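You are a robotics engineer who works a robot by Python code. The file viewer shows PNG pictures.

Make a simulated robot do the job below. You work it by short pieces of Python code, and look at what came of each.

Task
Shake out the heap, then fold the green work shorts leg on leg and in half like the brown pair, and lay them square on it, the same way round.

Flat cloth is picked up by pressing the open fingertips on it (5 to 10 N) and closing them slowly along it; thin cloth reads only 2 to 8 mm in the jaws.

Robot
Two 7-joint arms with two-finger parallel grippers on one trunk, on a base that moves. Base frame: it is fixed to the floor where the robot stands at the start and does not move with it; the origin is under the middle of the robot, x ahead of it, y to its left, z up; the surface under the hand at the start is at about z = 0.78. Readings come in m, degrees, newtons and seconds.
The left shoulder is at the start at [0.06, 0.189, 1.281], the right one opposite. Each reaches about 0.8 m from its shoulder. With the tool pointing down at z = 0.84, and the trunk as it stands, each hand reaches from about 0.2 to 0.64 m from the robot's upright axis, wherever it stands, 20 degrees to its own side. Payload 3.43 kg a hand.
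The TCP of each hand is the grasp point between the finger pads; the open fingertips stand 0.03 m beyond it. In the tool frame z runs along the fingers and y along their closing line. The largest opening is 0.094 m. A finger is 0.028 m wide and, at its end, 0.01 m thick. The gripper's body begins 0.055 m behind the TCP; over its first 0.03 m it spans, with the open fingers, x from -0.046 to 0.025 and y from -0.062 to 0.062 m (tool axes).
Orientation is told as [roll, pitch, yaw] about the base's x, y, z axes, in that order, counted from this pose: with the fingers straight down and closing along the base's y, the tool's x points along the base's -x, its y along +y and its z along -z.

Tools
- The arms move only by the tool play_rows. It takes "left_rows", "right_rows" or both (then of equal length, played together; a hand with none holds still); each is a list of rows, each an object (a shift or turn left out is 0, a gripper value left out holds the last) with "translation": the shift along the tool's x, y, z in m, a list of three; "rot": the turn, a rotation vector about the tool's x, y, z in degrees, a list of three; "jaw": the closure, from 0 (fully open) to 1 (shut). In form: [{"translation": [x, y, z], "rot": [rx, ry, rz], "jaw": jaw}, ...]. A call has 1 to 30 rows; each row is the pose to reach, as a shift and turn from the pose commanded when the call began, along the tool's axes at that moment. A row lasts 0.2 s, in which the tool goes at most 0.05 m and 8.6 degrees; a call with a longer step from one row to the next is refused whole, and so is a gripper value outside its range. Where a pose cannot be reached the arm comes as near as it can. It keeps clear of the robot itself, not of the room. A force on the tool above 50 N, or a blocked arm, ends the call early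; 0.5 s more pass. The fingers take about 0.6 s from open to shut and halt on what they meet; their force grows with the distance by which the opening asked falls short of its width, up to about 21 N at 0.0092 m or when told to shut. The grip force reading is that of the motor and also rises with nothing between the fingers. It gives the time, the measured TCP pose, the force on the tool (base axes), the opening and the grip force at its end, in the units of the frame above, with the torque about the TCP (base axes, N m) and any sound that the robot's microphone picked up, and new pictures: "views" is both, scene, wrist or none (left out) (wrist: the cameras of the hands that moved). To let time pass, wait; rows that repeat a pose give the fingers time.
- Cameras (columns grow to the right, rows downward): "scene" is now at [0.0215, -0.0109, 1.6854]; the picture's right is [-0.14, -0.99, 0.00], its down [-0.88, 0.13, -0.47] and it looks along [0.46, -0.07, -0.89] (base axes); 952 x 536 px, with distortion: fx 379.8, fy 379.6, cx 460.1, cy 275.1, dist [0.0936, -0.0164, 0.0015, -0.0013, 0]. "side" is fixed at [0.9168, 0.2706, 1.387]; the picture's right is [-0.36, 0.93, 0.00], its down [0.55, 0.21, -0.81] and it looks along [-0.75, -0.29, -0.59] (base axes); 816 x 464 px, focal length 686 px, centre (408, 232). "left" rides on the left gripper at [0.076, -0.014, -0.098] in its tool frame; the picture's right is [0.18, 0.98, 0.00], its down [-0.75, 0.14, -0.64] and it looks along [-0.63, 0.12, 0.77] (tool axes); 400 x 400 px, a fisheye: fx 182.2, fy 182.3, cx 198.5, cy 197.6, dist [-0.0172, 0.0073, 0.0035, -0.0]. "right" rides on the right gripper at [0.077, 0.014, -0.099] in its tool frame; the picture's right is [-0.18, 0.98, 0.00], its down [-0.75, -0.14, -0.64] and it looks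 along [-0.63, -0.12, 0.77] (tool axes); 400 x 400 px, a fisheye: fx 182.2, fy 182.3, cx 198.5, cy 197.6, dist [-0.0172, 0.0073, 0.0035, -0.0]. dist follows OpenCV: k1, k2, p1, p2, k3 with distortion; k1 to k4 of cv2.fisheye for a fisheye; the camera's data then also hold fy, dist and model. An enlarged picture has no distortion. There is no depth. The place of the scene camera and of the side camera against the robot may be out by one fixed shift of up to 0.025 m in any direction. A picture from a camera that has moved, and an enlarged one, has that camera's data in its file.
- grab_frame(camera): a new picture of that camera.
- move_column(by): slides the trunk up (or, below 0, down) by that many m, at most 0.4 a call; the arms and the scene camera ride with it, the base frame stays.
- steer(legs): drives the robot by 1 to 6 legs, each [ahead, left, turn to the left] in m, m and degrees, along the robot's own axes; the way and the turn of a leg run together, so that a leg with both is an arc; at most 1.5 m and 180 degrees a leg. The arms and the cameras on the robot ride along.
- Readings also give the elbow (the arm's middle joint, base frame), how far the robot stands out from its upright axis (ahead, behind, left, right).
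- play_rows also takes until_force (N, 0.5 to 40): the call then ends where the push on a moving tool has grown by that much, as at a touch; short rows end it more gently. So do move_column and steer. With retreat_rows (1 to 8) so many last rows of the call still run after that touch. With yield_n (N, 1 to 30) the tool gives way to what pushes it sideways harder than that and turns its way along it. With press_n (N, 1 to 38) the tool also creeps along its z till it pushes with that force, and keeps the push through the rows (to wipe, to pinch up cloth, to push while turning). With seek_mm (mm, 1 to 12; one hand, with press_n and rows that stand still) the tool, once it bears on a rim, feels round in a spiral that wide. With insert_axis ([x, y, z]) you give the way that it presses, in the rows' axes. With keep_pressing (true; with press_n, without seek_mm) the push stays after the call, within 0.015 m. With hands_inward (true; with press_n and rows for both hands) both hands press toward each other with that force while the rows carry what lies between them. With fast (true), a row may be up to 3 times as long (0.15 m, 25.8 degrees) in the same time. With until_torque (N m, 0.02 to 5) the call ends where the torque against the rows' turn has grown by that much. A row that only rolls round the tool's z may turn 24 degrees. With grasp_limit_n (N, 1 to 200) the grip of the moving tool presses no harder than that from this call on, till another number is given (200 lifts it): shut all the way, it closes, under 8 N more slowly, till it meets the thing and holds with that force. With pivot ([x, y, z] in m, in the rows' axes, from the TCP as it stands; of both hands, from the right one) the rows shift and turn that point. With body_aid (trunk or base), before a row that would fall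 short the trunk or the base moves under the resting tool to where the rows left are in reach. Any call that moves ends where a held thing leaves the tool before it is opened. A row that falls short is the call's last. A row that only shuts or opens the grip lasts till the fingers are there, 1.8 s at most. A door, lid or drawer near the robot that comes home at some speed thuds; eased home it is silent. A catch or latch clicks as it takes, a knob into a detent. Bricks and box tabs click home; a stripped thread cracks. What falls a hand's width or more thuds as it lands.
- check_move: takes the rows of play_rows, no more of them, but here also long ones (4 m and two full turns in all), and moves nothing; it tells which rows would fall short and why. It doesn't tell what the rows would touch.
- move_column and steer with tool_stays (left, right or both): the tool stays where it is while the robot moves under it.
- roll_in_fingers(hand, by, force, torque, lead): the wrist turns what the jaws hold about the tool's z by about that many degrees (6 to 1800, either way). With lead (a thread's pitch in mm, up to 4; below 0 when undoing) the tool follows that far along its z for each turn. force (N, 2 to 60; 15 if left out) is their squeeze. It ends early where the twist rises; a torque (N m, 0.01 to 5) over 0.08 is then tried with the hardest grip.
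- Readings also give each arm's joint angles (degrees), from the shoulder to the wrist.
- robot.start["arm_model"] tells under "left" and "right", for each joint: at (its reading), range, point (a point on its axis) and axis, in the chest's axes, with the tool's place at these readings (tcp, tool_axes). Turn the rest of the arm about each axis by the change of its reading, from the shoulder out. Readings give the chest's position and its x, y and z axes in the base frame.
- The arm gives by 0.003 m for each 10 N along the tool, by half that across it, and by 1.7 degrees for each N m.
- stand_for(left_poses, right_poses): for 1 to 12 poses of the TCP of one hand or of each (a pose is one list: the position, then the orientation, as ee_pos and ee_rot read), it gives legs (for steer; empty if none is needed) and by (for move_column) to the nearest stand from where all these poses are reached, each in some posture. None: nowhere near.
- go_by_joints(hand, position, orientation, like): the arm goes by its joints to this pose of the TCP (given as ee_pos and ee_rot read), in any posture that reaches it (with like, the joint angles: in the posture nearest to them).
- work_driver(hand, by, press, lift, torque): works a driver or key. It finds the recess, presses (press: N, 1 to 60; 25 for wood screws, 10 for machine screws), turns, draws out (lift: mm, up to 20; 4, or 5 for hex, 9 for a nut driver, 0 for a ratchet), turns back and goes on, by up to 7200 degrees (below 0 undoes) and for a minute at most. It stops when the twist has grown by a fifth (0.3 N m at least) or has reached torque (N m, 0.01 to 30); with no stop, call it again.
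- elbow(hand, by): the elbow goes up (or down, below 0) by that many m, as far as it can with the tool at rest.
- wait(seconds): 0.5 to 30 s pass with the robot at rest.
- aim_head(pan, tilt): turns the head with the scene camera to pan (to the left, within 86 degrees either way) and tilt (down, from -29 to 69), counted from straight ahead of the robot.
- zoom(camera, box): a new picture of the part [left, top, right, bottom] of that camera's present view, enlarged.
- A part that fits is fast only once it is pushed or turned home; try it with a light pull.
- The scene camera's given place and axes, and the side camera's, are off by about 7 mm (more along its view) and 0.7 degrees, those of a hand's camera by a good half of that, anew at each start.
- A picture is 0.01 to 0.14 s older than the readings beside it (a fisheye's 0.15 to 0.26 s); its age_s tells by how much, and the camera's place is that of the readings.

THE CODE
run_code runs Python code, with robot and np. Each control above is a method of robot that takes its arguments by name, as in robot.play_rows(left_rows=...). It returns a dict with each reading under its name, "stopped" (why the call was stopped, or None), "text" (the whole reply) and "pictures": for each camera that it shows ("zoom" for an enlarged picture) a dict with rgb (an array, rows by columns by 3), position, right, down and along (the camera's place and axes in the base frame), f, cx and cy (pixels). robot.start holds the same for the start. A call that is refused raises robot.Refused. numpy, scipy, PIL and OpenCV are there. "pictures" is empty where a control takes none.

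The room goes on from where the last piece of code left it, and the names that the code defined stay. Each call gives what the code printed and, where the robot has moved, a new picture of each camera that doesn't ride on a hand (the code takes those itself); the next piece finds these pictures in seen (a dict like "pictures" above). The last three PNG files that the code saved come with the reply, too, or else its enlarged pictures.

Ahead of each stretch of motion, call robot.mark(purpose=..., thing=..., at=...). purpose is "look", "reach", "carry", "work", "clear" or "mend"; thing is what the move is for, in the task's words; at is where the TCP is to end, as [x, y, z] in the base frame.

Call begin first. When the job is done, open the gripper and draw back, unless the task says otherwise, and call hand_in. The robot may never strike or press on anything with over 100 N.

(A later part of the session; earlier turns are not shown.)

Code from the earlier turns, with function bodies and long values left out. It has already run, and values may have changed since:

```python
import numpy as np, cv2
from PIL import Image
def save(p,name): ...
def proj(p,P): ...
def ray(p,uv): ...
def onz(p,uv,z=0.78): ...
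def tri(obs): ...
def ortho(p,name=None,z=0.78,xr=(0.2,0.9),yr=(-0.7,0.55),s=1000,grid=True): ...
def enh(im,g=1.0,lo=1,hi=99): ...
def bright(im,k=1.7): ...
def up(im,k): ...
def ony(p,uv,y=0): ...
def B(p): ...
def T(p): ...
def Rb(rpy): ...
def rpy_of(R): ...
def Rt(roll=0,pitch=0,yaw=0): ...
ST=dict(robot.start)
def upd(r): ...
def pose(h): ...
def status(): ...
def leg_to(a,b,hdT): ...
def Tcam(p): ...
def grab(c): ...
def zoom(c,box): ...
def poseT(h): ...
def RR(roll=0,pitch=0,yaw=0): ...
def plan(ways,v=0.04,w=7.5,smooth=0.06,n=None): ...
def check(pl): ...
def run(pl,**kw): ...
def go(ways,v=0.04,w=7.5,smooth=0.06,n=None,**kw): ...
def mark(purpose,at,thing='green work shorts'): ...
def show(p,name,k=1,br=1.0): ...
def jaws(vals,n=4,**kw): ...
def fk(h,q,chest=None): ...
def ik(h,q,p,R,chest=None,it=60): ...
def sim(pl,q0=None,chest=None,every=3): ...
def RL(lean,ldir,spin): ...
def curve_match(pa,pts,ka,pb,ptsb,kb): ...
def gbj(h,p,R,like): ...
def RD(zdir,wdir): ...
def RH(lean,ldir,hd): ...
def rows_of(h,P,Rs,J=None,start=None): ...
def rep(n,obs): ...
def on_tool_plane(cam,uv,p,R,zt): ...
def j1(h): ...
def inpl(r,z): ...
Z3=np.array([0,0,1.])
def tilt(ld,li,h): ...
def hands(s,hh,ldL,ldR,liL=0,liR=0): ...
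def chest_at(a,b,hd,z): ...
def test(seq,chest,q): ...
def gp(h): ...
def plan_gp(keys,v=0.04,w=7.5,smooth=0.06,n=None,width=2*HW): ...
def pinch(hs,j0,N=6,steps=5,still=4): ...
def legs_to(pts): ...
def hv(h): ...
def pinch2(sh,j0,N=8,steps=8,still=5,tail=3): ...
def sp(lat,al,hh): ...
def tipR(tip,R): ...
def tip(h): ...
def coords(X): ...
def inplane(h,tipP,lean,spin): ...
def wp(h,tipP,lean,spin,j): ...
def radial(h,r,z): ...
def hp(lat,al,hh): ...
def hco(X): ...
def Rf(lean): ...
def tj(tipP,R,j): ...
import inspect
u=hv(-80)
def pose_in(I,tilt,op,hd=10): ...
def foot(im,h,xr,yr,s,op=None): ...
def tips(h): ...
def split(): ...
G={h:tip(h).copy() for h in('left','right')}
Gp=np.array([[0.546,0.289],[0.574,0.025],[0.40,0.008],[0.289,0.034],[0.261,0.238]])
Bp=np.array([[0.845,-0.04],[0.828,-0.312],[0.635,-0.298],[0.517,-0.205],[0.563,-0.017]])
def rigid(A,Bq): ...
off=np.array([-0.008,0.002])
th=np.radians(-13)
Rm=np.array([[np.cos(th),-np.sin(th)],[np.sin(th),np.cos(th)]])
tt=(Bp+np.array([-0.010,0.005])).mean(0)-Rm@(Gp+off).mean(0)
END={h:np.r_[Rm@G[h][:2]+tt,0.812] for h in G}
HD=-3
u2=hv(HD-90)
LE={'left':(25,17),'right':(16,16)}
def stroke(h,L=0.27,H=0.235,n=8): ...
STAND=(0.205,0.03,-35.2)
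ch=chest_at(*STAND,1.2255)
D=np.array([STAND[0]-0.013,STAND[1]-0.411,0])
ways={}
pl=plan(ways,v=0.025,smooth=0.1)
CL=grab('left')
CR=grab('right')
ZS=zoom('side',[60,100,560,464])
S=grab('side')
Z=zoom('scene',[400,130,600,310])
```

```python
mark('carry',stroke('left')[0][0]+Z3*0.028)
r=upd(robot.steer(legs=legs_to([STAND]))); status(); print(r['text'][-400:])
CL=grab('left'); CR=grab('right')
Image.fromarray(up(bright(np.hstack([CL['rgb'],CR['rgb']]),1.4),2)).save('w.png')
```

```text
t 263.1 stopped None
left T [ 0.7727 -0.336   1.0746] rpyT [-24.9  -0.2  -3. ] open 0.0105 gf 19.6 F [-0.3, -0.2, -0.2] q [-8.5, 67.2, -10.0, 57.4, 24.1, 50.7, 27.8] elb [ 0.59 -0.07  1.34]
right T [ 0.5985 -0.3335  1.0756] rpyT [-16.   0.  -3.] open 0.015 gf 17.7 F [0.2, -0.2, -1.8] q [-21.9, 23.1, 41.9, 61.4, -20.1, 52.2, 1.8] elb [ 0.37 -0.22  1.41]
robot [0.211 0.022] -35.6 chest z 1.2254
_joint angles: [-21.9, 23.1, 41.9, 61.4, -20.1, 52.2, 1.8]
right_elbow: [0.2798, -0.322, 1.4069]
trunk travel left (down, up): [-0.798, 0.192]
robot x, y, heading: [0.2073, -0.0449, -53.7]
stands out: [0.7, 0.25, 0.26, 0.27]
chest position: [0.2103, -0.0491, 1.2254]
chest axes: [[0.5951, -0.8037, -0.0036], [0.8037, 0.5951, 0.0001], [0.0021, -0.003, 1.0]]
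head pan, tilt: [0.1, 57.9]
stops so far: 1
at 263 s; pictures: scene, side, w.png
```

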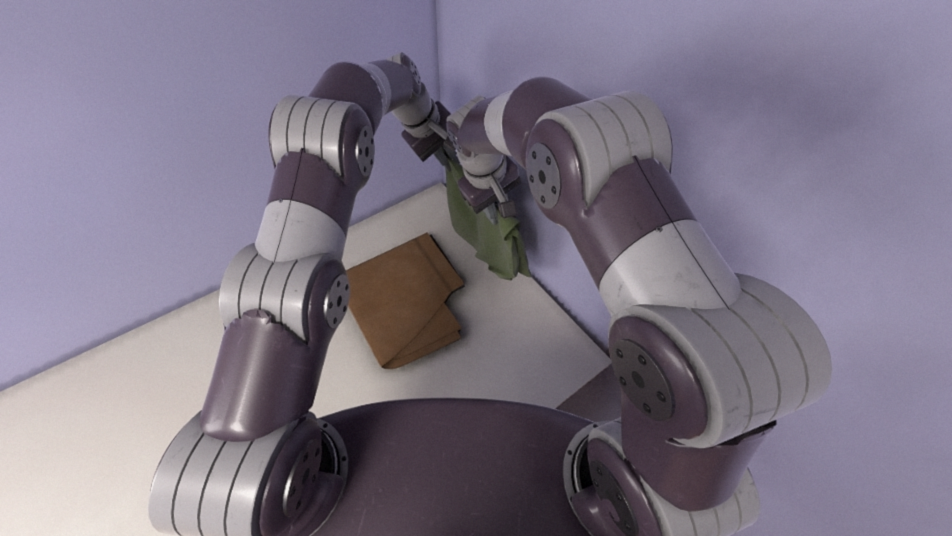

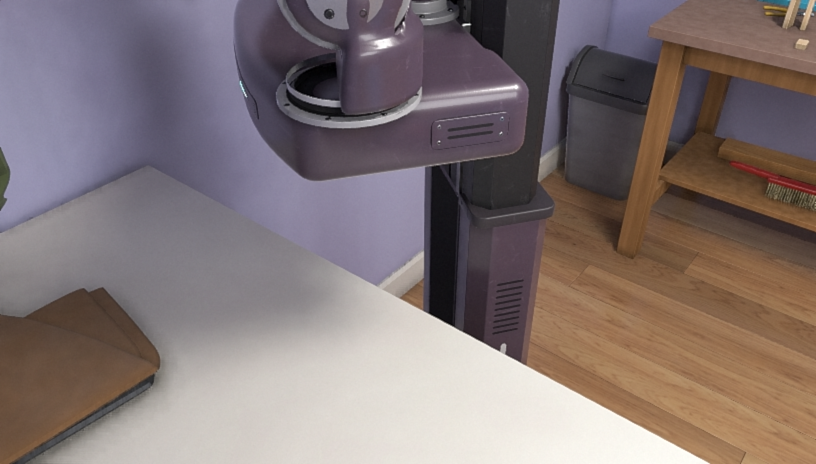

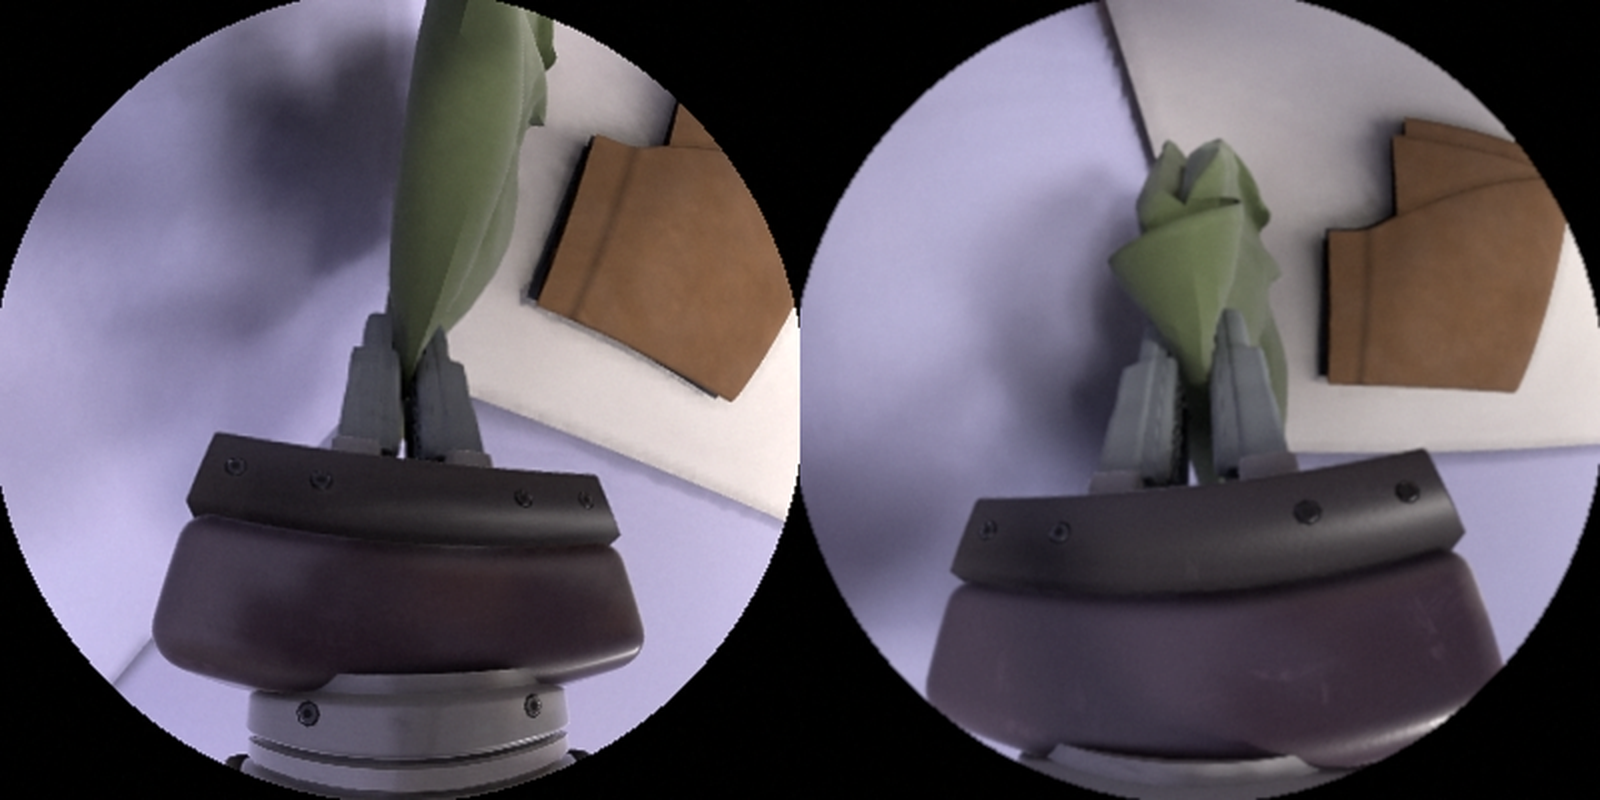

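```python
P=grab('scene'); Z=zoom('scene',[320,210,500,390])
xr=(0.48,0.90); yr=(-0.36,0.04)
ims=[bright(ortho(c,None,z=0.803,xr=xr,yr=yr,s=1300),1.3) for c in(CL,CR,Z)]
Image.fromarray(np.hstack(ims)).save('o.png')
for nm,a,b,c in(('waist far',(538,301),(1329,381),(428,233)),('A',(731,401),(1518,392),None),('waist near',(597,135),(1330,230),(464,285))):
    obs=[(CL,np.array(a)/2),(CR,(np.array(b)-[800,0])/2)]+([(P,c)] if c else [])
    print(nm,tri(obs))
```

```text
waist far (array([ 0.81077515, -0.29352069,  0.81932627]), [0.002402740904063509, 0.005996748225245139, 0.0038521291911628986])
A (array([ 0.83137702, -0.02281685,  0.8036915 ]), [0.00855625614560936, 0.00855625614560941])
waist near (array([ 0.63220027, -0.28333946,  0.79817606]), [0.004484666225890165, 0.00702464840079363, 0.005418426866099482])
at 266 s; pictures: o.png
```

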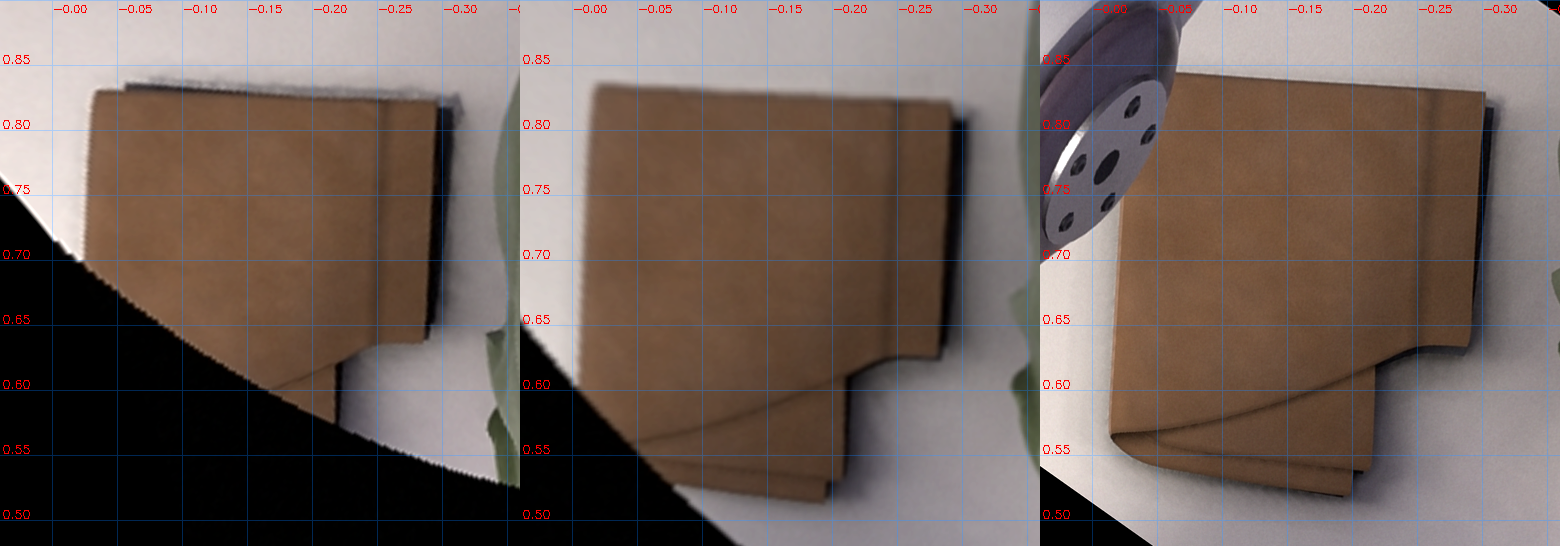

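```python
END={'left':np.array([0.783,-0.064,0.818]),'right':np.array([0.609,-0.057,0.818])}
ways={}
for h in END:
    l0,l1=LE[h]
    ways[h]=[tipR(END[h]+u2*0.232+Z3*0.207,RL(l0-(l0-l1)*0.1,HD-90,HD)),
             tipR(END[h]+u2*0.045+Z3*0.036,RL(l1,HD-90,HD)),
             tipR(END[h]+u2*0.012+Z3*0.016,RL(l1,HD-90,HD))]
pl=plan(ways,v=0.02,smooth=0.05); r=check(pl); print(r['text'][:400]); sim(pl,every=6)
if r['text'].count('every row')==2:
    mark('carry',END['left']+Z3*0.028)
    run(pl); status()
    CL=grab('left'); CR=grab('right')
    Image.fromarray(up(bright(np.hstack([CL['rgb'],CR['rgb']]),1.4),2)).save('w.png')
    ims=[bright(ortho(c,None,z=0.815,xr=xr,yr=yr,s=1300),1.3) for c in(CL,CR)]
    Image.fromarray(np.hstack(ims)).save('o.png')
```

```text
every row is in reach
every row is in reach
left 0 [-8. 66. -9. 59. 25. 50. 26.] err 0.000 dq 2 elb [ 0.59 -0.07  1.35]
left 6 [-1. 59. -2. 78. 32. 36.  8.] err 0.000 dq 3 elb [ 0.6  -0.03  1.36]
left 12 [ 7. 61.  5. 83. 39. 28. -9.] err 0.000 dq 3 elb [ 0.63 -0.    1.34]
left 18 [ 16.  65.  10.  82.  45.  23. -26.] err 0.000 dq 2 elb [0.66 0.04 1.3 ]
right 0 [-23.  23.  42.  61. -20.  52.   3.] err 0.000 dq 1 elb [ 0.37 -0.22  1.4 ]
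right 6 [-35.  28.  47.  61. -22.  47.  18.] err 0.000 dq 2 elb [ 0.39 -0.17  1.37]
right 12 [-46.  41.  47.  52. -22.  45.  30.] err 0.000 dq 3 elb [ 0.41 -0.12  1.31]
right 18 [-55.  59.  41.  40. -20.  48.  37.] err 0.000 dq 2 elb [ 0.42 -0.07  1.25]
at 267 s; pictures: scene, side
```

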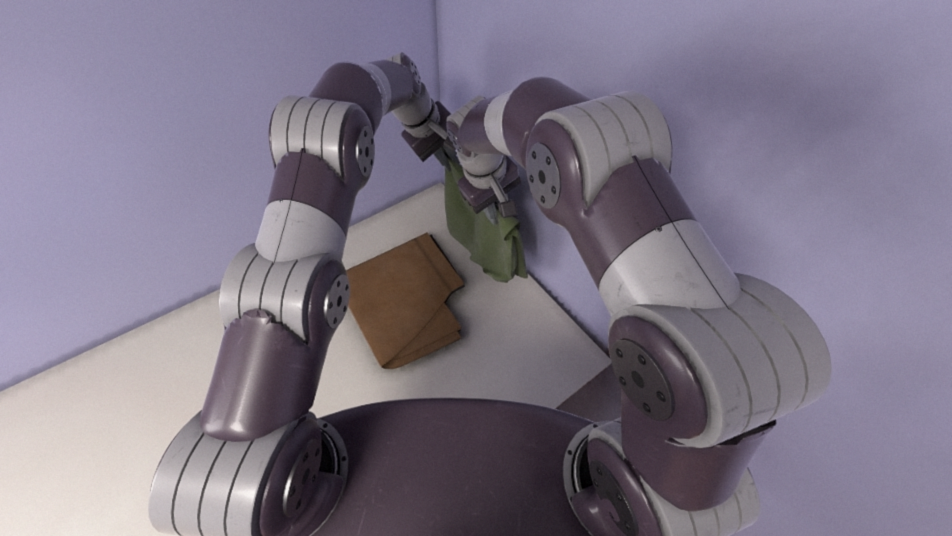

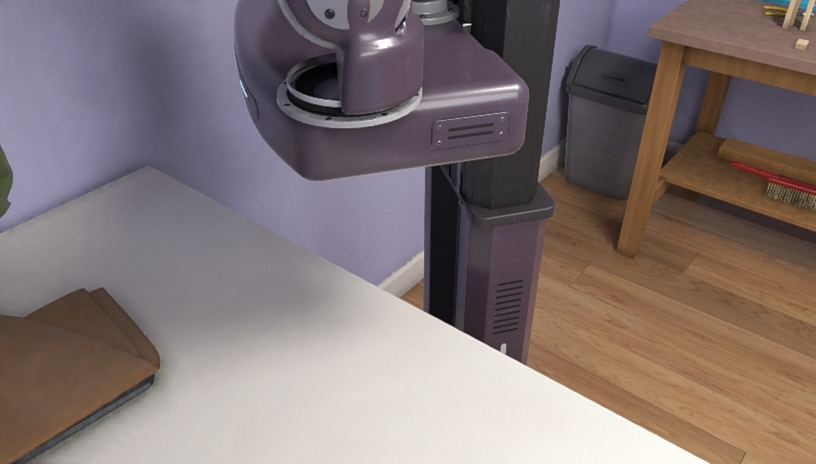

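```python
mark('carry',END['left']+Z3*0.028)
run(pl); status()
CL=grab('left'); CR=grab('right')
Image.fromarray(up(bright(np.hstack([CL['rgb'],CR['rgb']]),1.4),2)).save('w.png')
ims=[bright(ortho(c,None,z=0.815,xr=xr,yr=yr,s=1300),1.3) for c in(CL,CR)]
Image.fromarray(np.hstack(ims)).save('o.png')
```

```text
["left joints allow a turn about the tool's z of: [160.0, -200.0]", "right joints allow a turn about the tool's z of: [130.0, -210.0]", 'stops so far: 1']
t 270.8 stopped None
left T [ 0.7826 -0.0668  0.8625] rpyT [-17.2  -0.3  -3.2] open 0.0105 gf 19.4 F [-0.6, -0.4, 0.7] q [15.8, 63.4, 13.8, 80.9, 45.9, 23.1, -26.3] elb [0.66 0.04 1.3 ]
right T [ 0.6084 -0.0599  0.8634] rpyT [-16.2   0.   -3.1] open 0.015 gf 18.3 F [-0.2, -1.0, -0.4] q [-55.1, 60.2, 36.1, 45.6, -20.8, 46.4, 38.4] elb [ 0.43 -0.07  1.25]
robot [0.211 0.022] -35.6 chest z 1.2253
at 271 s; pictures: scene, side, w.png, o.png
```

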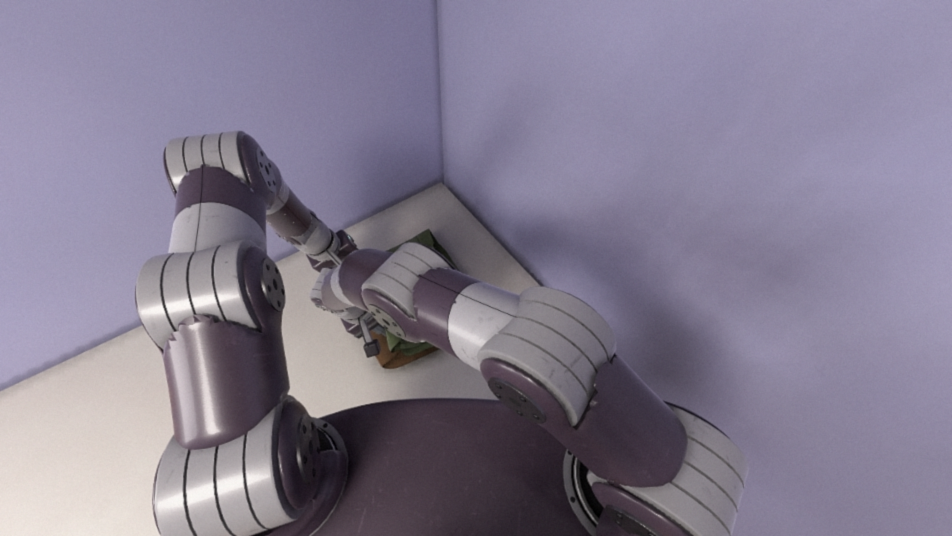

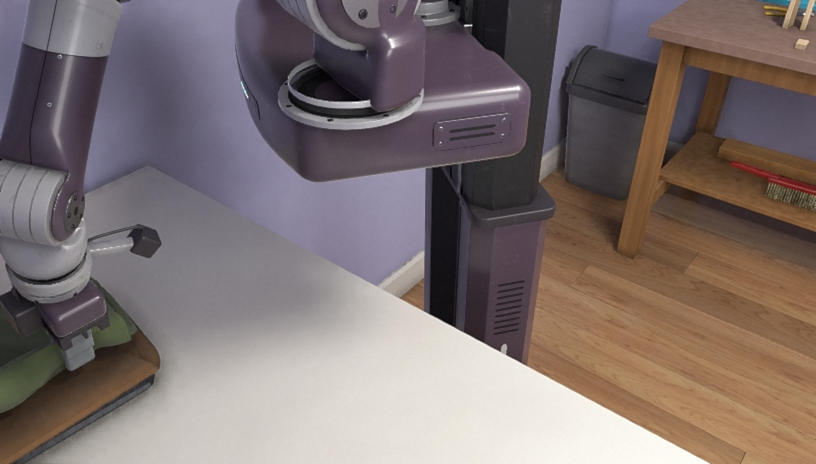

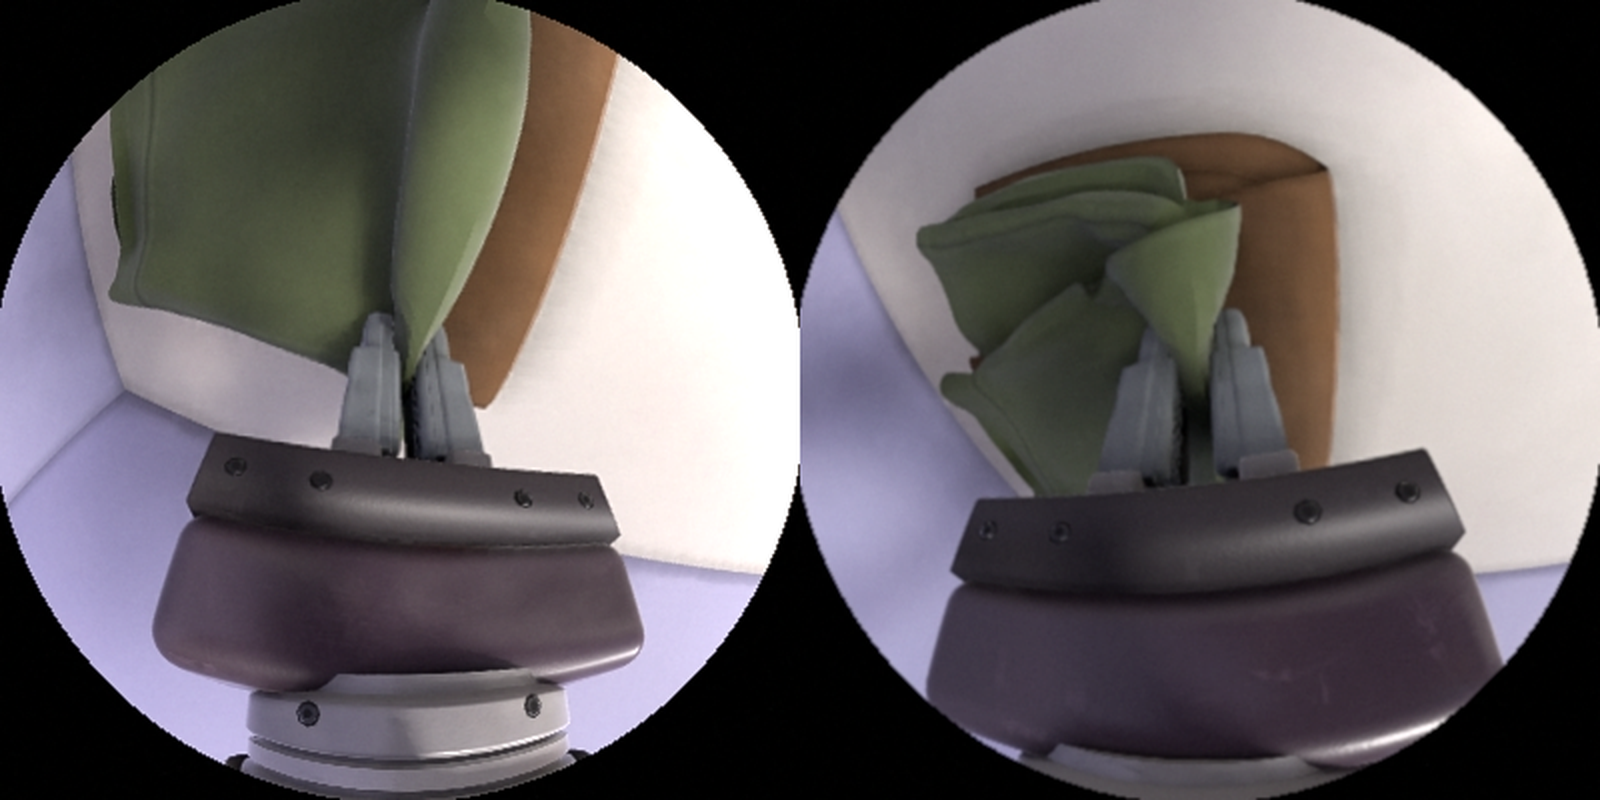

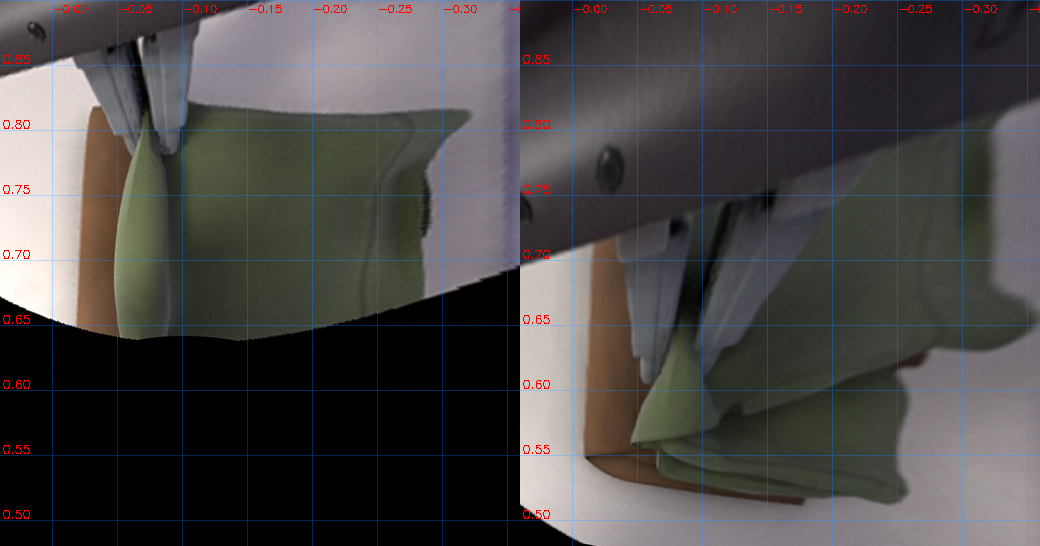

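```python
F0={h:np.array(ST[h+'_ft_force']) for h in('left','right')}; M0={h:np.array(ST[h+'_wrist_torque']) for h in('left','right')}
END={'left':np.array([0.784,-0.057,0.814]),'right':np.array([0.610,-0.049,0.814])}
R2=RL(15,HD-90,HD)
ways={h:[tipR(END[h]+Z3*0.012,R2),tipR(END[h],R2)] for h in END}
r=go(ways,v=0.006,smooth=0.15,until_force=3); status(); split()
CL=grab('left'); CR=grab('right')
Image.fromarray(up(bright(np.hstack([CL['rgb'],CR['rgb']]),1.4),2)).save('w.png')
ims=[bright(ortho(c,None,z=0.812,xr=xr,yr=yr,s=1300),1.3) for c in(CL,CR)]
Image.fromarray(np.hstack(ims)).save('o.png')
ZS=zoom('side',[0,260,240,464]); show(ZS,'zs.png',1,1.4)
```

```text
STOPPED stopped in row 6 (left hand): the force on the tool changed by as much as was asked; the commanded pose now lies on the row's line, as far along as the tool got
["left joints allow a turn about the tool's z of: [160.0, -190.0]", "right joints allow a turn about the tool's z of: [130.0, -210.0]", 'stops so far: 1', "stopped in row 6 (left hand): the force on the tool changed by as much as was asked; the commanded pose now lies on the row's line, as far along as the tool got"]
t 272.6 stopped stopped in row 6 (left hand): the force on the tool changed by as much as was asked; the commanded pose now lies on the row's line, as far along as the tool got
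left T [ 0.7846 -0.0496  0.8534] rpyT [-15.1   0.4  -2.7] open 0.0105 gf 19.7 F [-1.0, -1.8, 1.8] q [17.1, 65.0, 12.8, 80.6, 40.7, 22.7, -22.4] elb [0.66 0.04 1.29]
right T [ 0.6101 -0.0417  0.8525] rpyT [-15.   0.  -3.] open 0.015 gf 18.3 F [-0.3, -1.1, 0.0] q [-56.6, 63.8, 34.1, 43.0, -18.9, 46.9, 38.2] elb [ 0.43 -0.06  1.24]
robot [0.211 0.022] -35.6 chest z 1.2253
left tips [array([ 0.7838, -0.0624,  0.8258]), array([ 0.7847, -0.0427,  0.8205])] Ft [-0.1 -1.7 -0.7] Mt [0.034 0.065 0.003] y of force 0.024
right tips [array([ 0.6094, -0.0567,  0.8255]), array([ 0.6106, -0.0326,  0.819 ])] Ft [ 0.1 -0.2 -0.4] Mt [ 0.088 -0.025 -0.004] y of force -0.229
at 273 s; pictures: scene, side, w.png, o.png, zs.png
```

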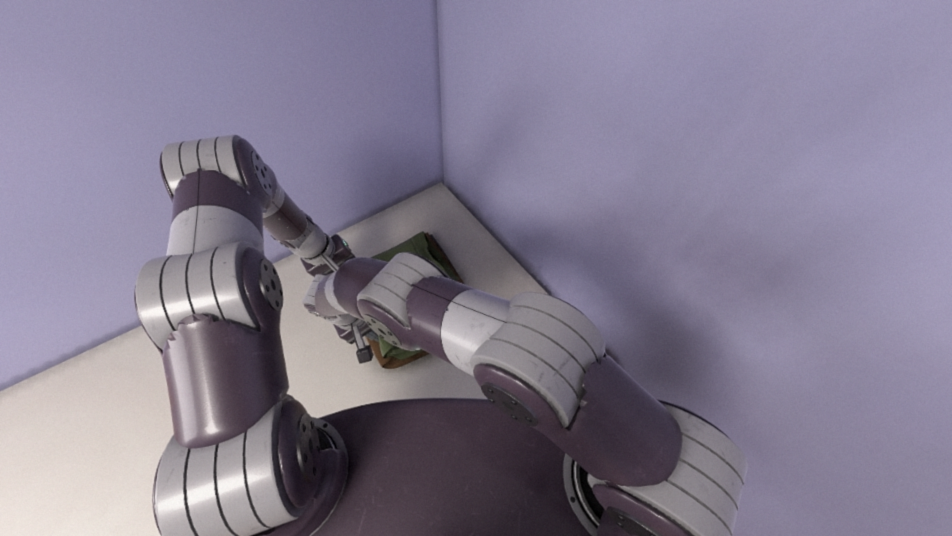

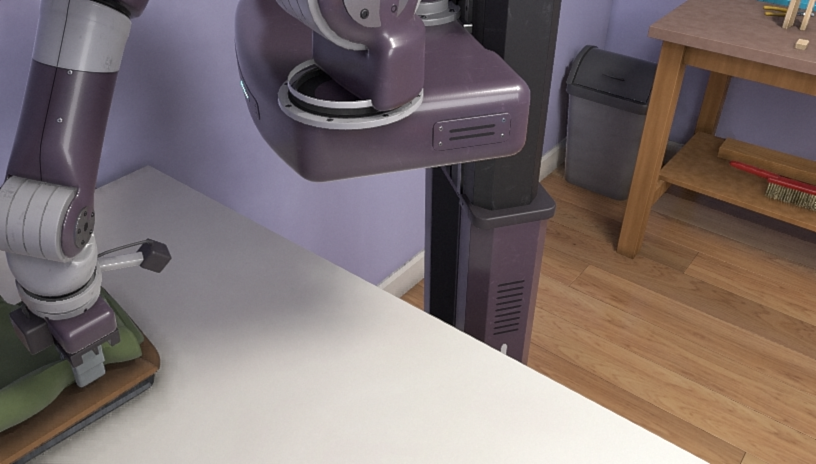

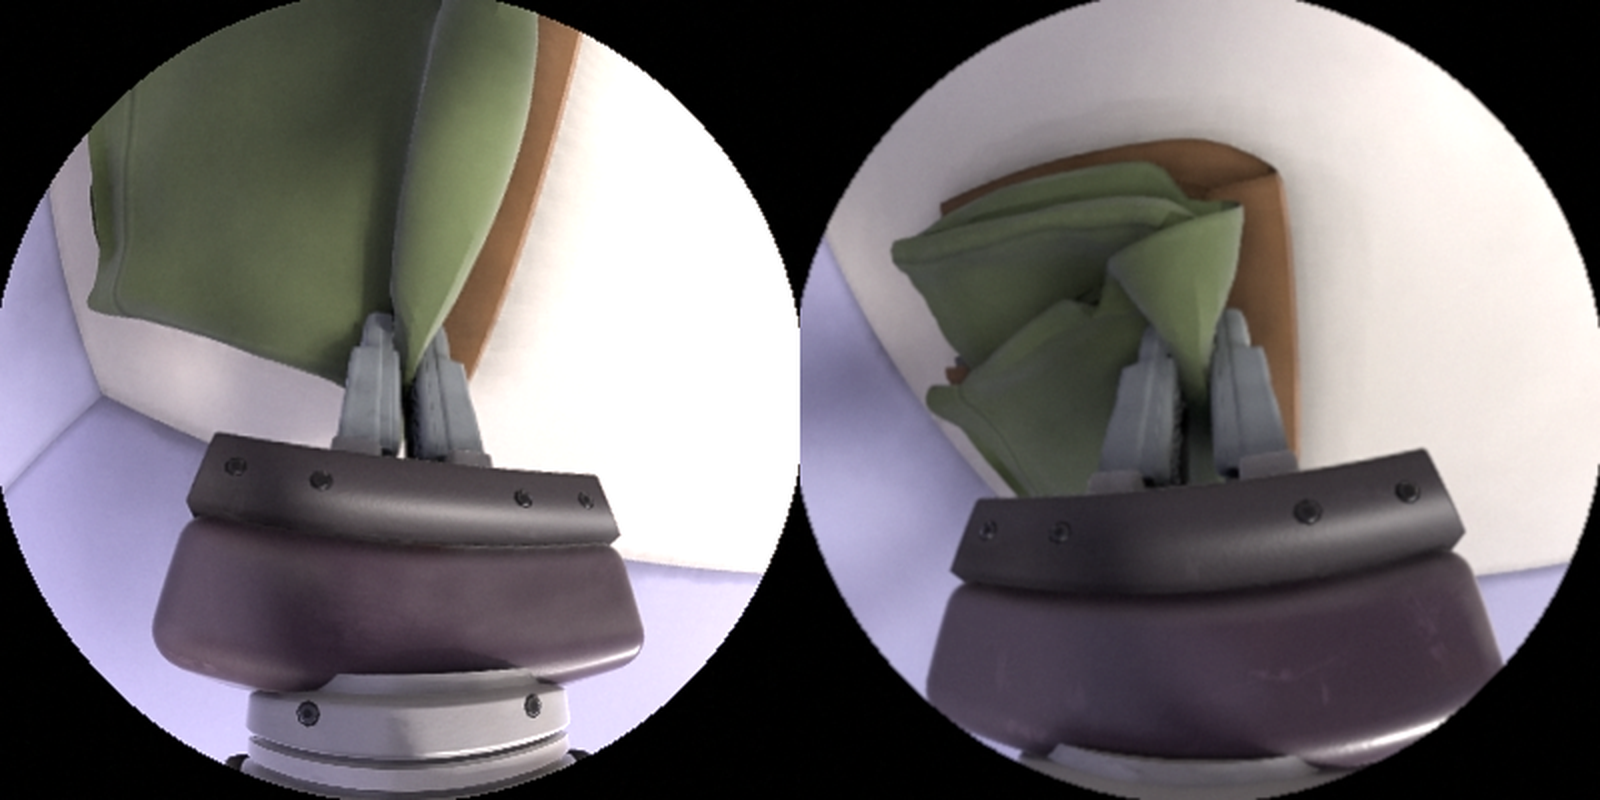

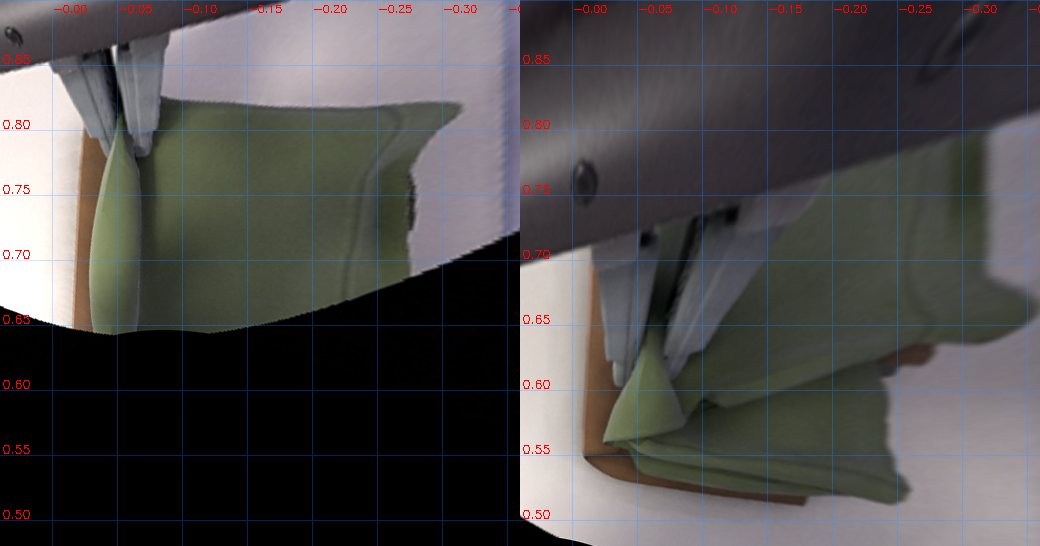

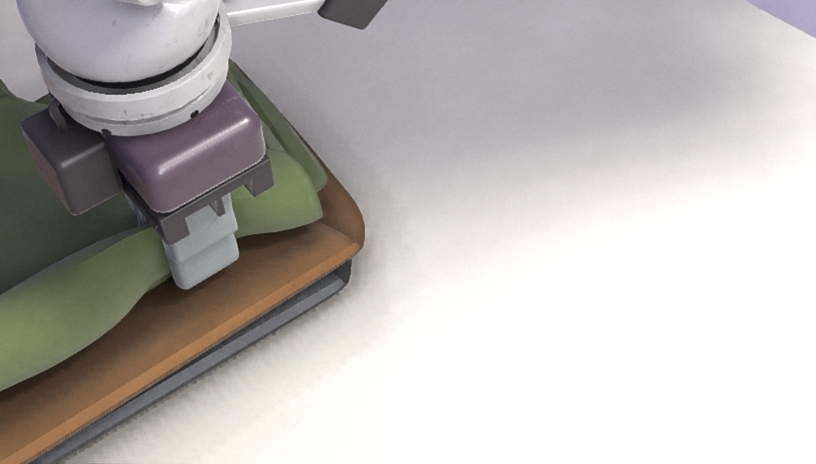

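```python
mark('clear',[0.76,0.05,1.02])
rows={}
for h in('left','right'):
    I,O=tips(h); op0=ST[h+'_opening']; Ps=[];Rs=[];Js=[]
    n=6
    for i in range(n):
        f=(i+1)/n; op=op0+(0.062-op0)*f
        p,R=pose_in(I+Z3*(0.002+(op-op0)*np.sin(np.radians(15))),15,op,hd=HD); Ps.append(p); Rs.append(R); Js.append(float(1-op/0.094))
    rows[h+'_rows']=rows_of(h,np.array(Ps),np.array(Rs),Js)
r=upd(robot.play_rows(**rows)); status()
CL=grab('left'); CR=grab('right')
Image.fromarray(up(bright(np.hstack([CL['rgb'],CR['rgb']]),1.4),2)).save('w.png')
ZS=zoom('side',[0,260,240,464]); show(ZS,'zs.png',1,1.4)
```

```text
t 274.7 stopped None
left T [ 0.7853 -0.0242  0.8612] rpyT [-14.8  -0.1  -3.4] open 0.0624 gf 0.0 F [-0.1, -0.1, 0.3] q [20.2, 62.2, 14.4, 82.9, 41.1, 22.2, -26.7] elb [0.66 0.06 1.3 ]
right T [ 0.6111 -0.0182  0.8603] rpyT [-14.7   0.   -2.9] open 0.0621 gf 0.0 F [0.1, -0.1, -0.2] q [-58.9, 64.5, 32.3, 41.9, -17.5, 49.1, 38.9] elb [ 0.42 -0.05  1.24]
robot [0.211 0.022] -35.6 chest z 1.2252
at 275 s; pictures: scene, side, w.png, zs.png
```

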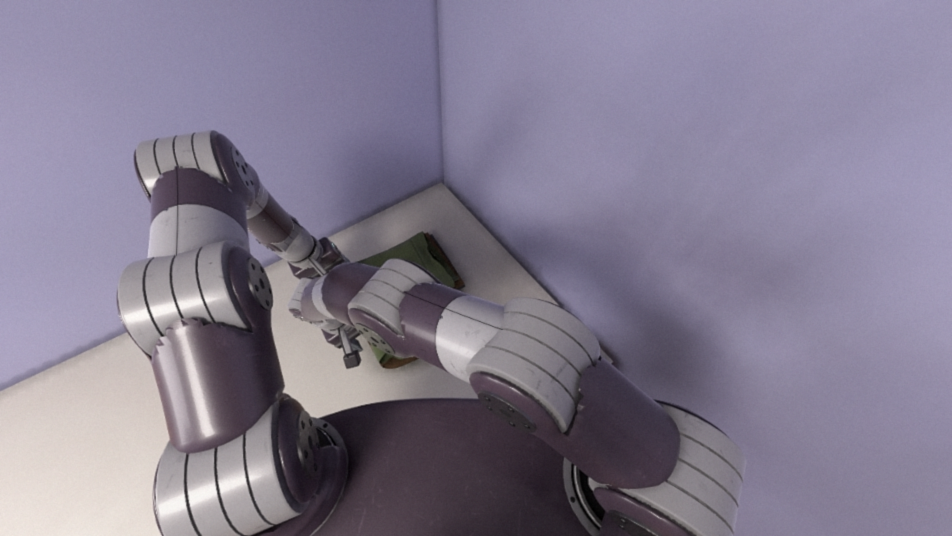

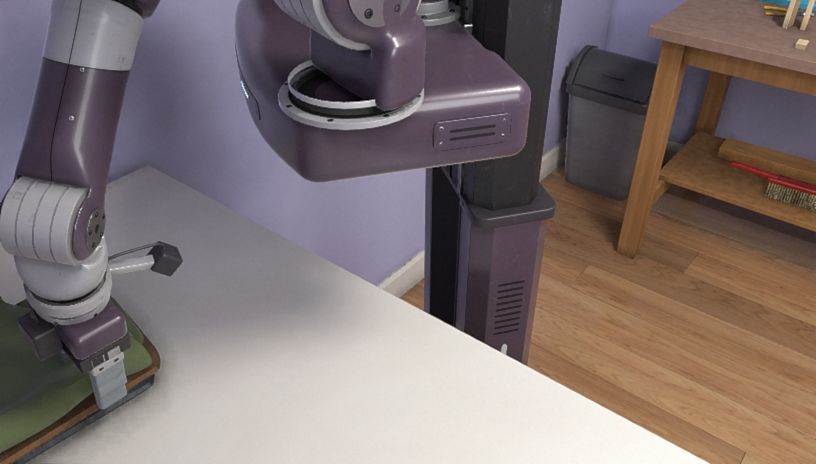

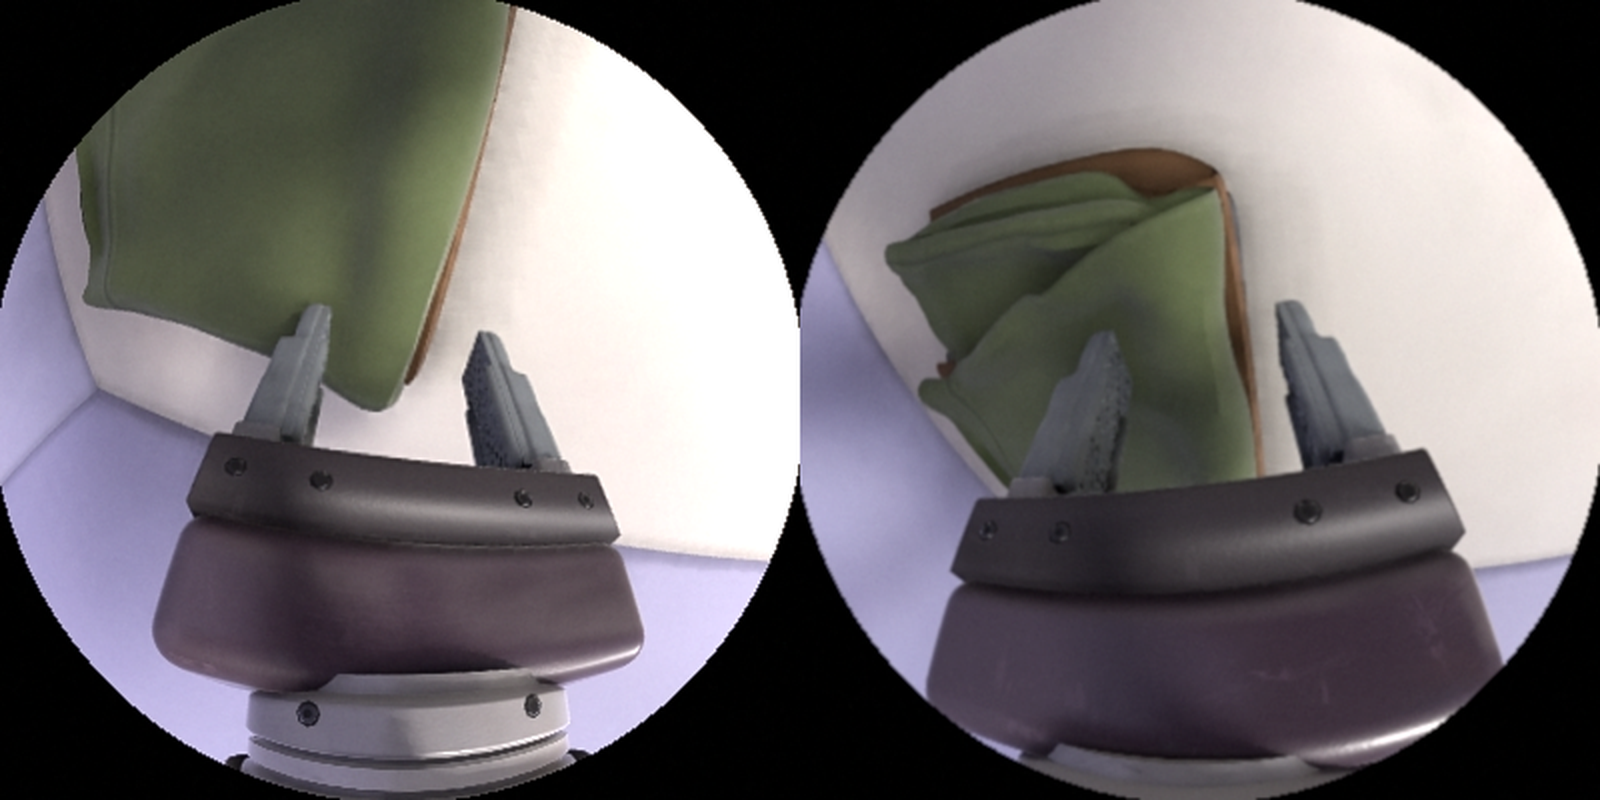

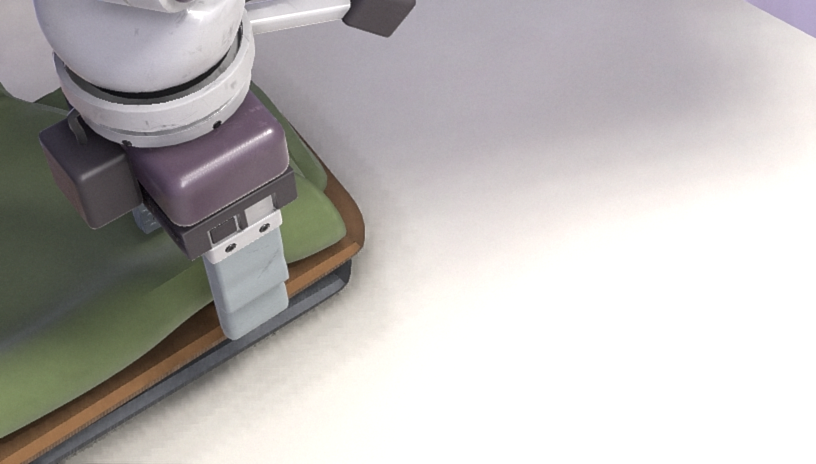

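```python
pL,RLc=poseT('left'); pR,RRc=poseT('right')
ways={'left':[(pL+[0,0.008,0.07],RL(12,-93,-3),0.0),(np.array([0.68,0.17,1.0]),RR(0,0,-15),0.0)],
      'right':[(pR+[0,0.0,0.07],RL(10,-93,-3),0.0),(np.array([0.40,-0.27,1.0]),RR(0,0,-25),0.0)]}
pl=plan(ways,v=0.035,smooth=0.08); sim(pl); r=check(pl)
if 'every row' in r['text']:
    mark('clear',[0.68,0.17,1.0]); run(pl); status()
    Z=zoom('scene',[320,210,500,390]); show(Z,'z.png',1,1.3)
    Image.fromarray(bright(ortho(Z,None,z=0.815,xr=xr,yr=yr,s=2000),1.3)).save('o.png')
    ZS=zoom('side',[0,260,240,464]); show(ZS,'zs.png',1,1.4)
```

```text
left 0 [ 20.  60.  13.  85.  38.  23. -23.] err 0.000 dq 4 elb [0.66 0.06 1.32]
left 3 [ 22.  49.  12.  97.  26.  23. -16.] err 0.000 dq 4 elb [0.64 0.08 1.38]
left 6 [ 27.  41.  14. 107.  20.  20. -19.] err 0.000 dq 3 elb [0.62 0.11 1.41]
left 9 [ 34.  33.  15. 116.  10.  17. -21.] err 0.000 dq 4 elb [0.6  0.14 1.44]
left 12 [ 41.  28.  15. 122.  -0.  15. -20.] err 0.000 dq 2 elb [0.58 0.16 1.46]
right 0 [-58.  61.  33.  44. -16.  49.  37.] err 0.000 dq 3 elb [ 0.42 -0.05  1.26]
right 3 [-54.  39.  43.  61. -12.  41.  34.] err 0.000 dq 7 elb [ 0.4  -0.08  1.34]
right 6 [-44.  19.  54.  79. -11.  30.  31.] err 0.000 dq 6 elb [ 0.36 -0.13  1.39]
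right 9 [-29.   5.  58.  95.  -6.  22.  19.] err 0.000 dq 5 elb [ 0.32 -0.18  1.42]
right 12 [-13.  -3.  59. 104.   0.  21.   2.] err 0.000 dq 4 elb [ 0.28 -0.22  1.45]
every row is in reach
["left joints allow a turn about the tool's z of: [150.0, -190.0]", "right joints allow a turn about the tool's z of: [170.0, -170.0]", 'stops so far: 1']
t 277.8 stopped None
left T [0.6785 0.1698 1.0006] rpyT [ -0.2  -0.1 -14.5] open 0.0939 gf 0.1 F [-0.1, 0.4, 0.3] q [40.9, 26.4, 17.1, 121.6, 0.8, 14.7, -20.8] elb [0.57 0.16 1.46]
right T [ 0.3992 -0.2698  1.0014] rpyT [ -0.2   0.1 -25. ] open 0.0939 gf 0.1 F [0.3, -0.1, -0.3] q [-12.9, -1.9, 55.8, 106.3, -0.3, 19.8, 2.8] elb [ 0.28 -0.22  1.45]
robot [0.211 0.022] -35.6 chest z 1.2252
at 278 s; pictures: scene, side, z.png, o.png, zs.png
```

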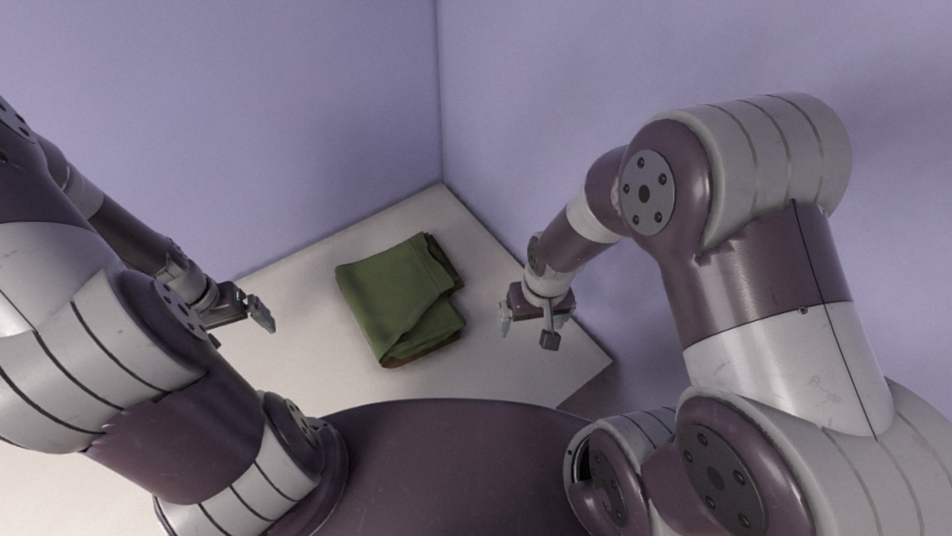

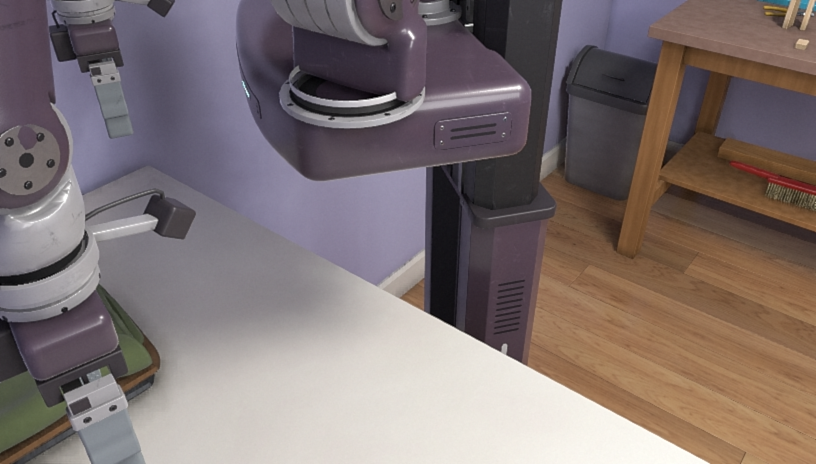

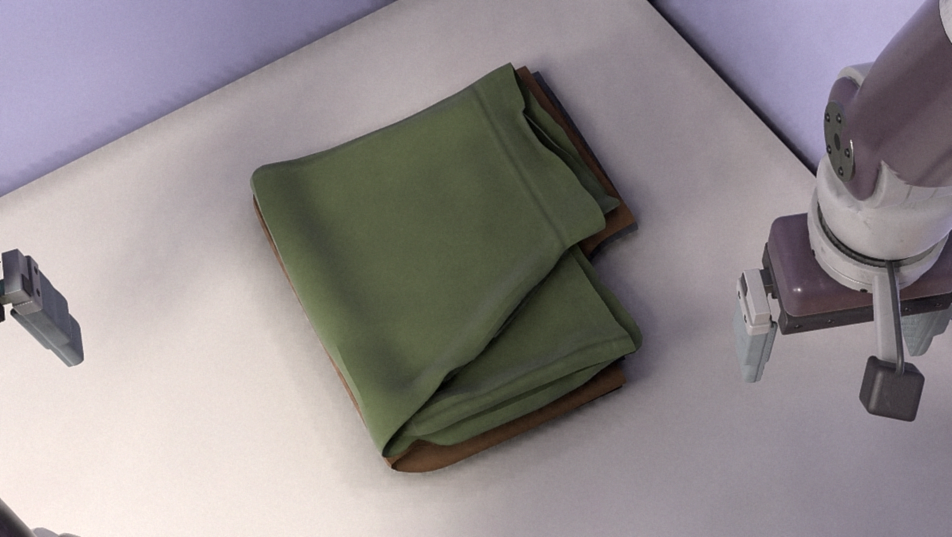

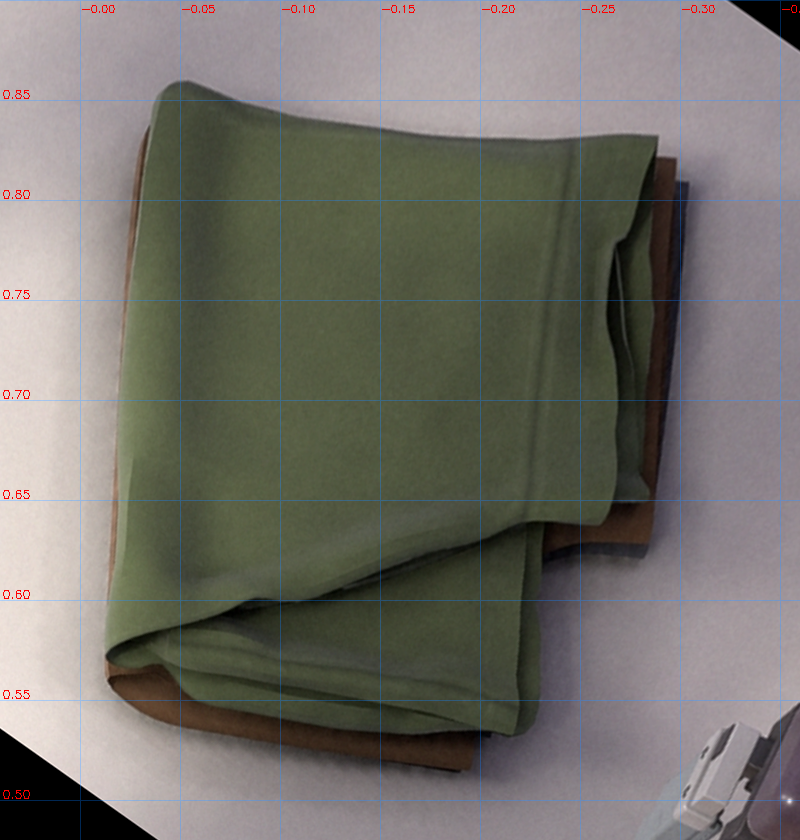

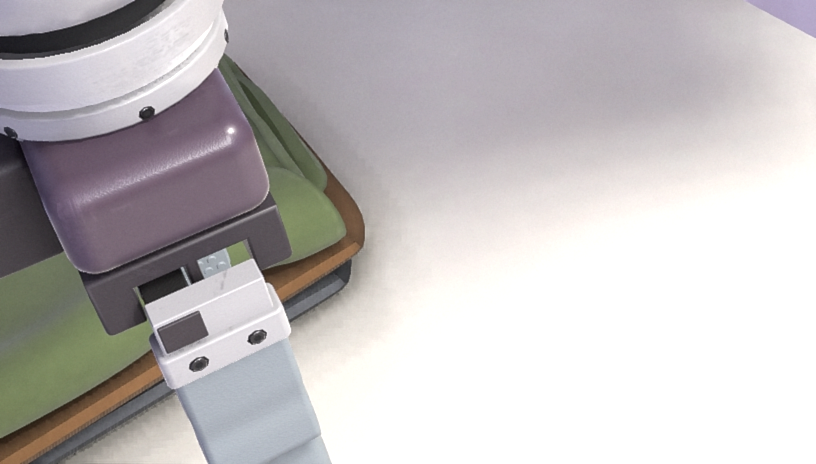

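```python
CL=grab('left'); CR=grab('right')
Image.fromarray(up(bright(np.hstack([CL['rgb'],CR['rgb']]),1.4),2)).save('w.png')
Z2=zoom('scene',[320,210,500,390])
print('change between pictures',np.abs(cv2.GaussianBlur(Z2['rgb'],(0,0),3).astype(float)-cv2.GaussianBlur(Z['rgb'],(0,0),3)).mean())
show(Z2,'z.png',1,1.3)
```

```text
change between pictures 0.2780470661262643
at 278 s; pictures: w.png, z.png
```

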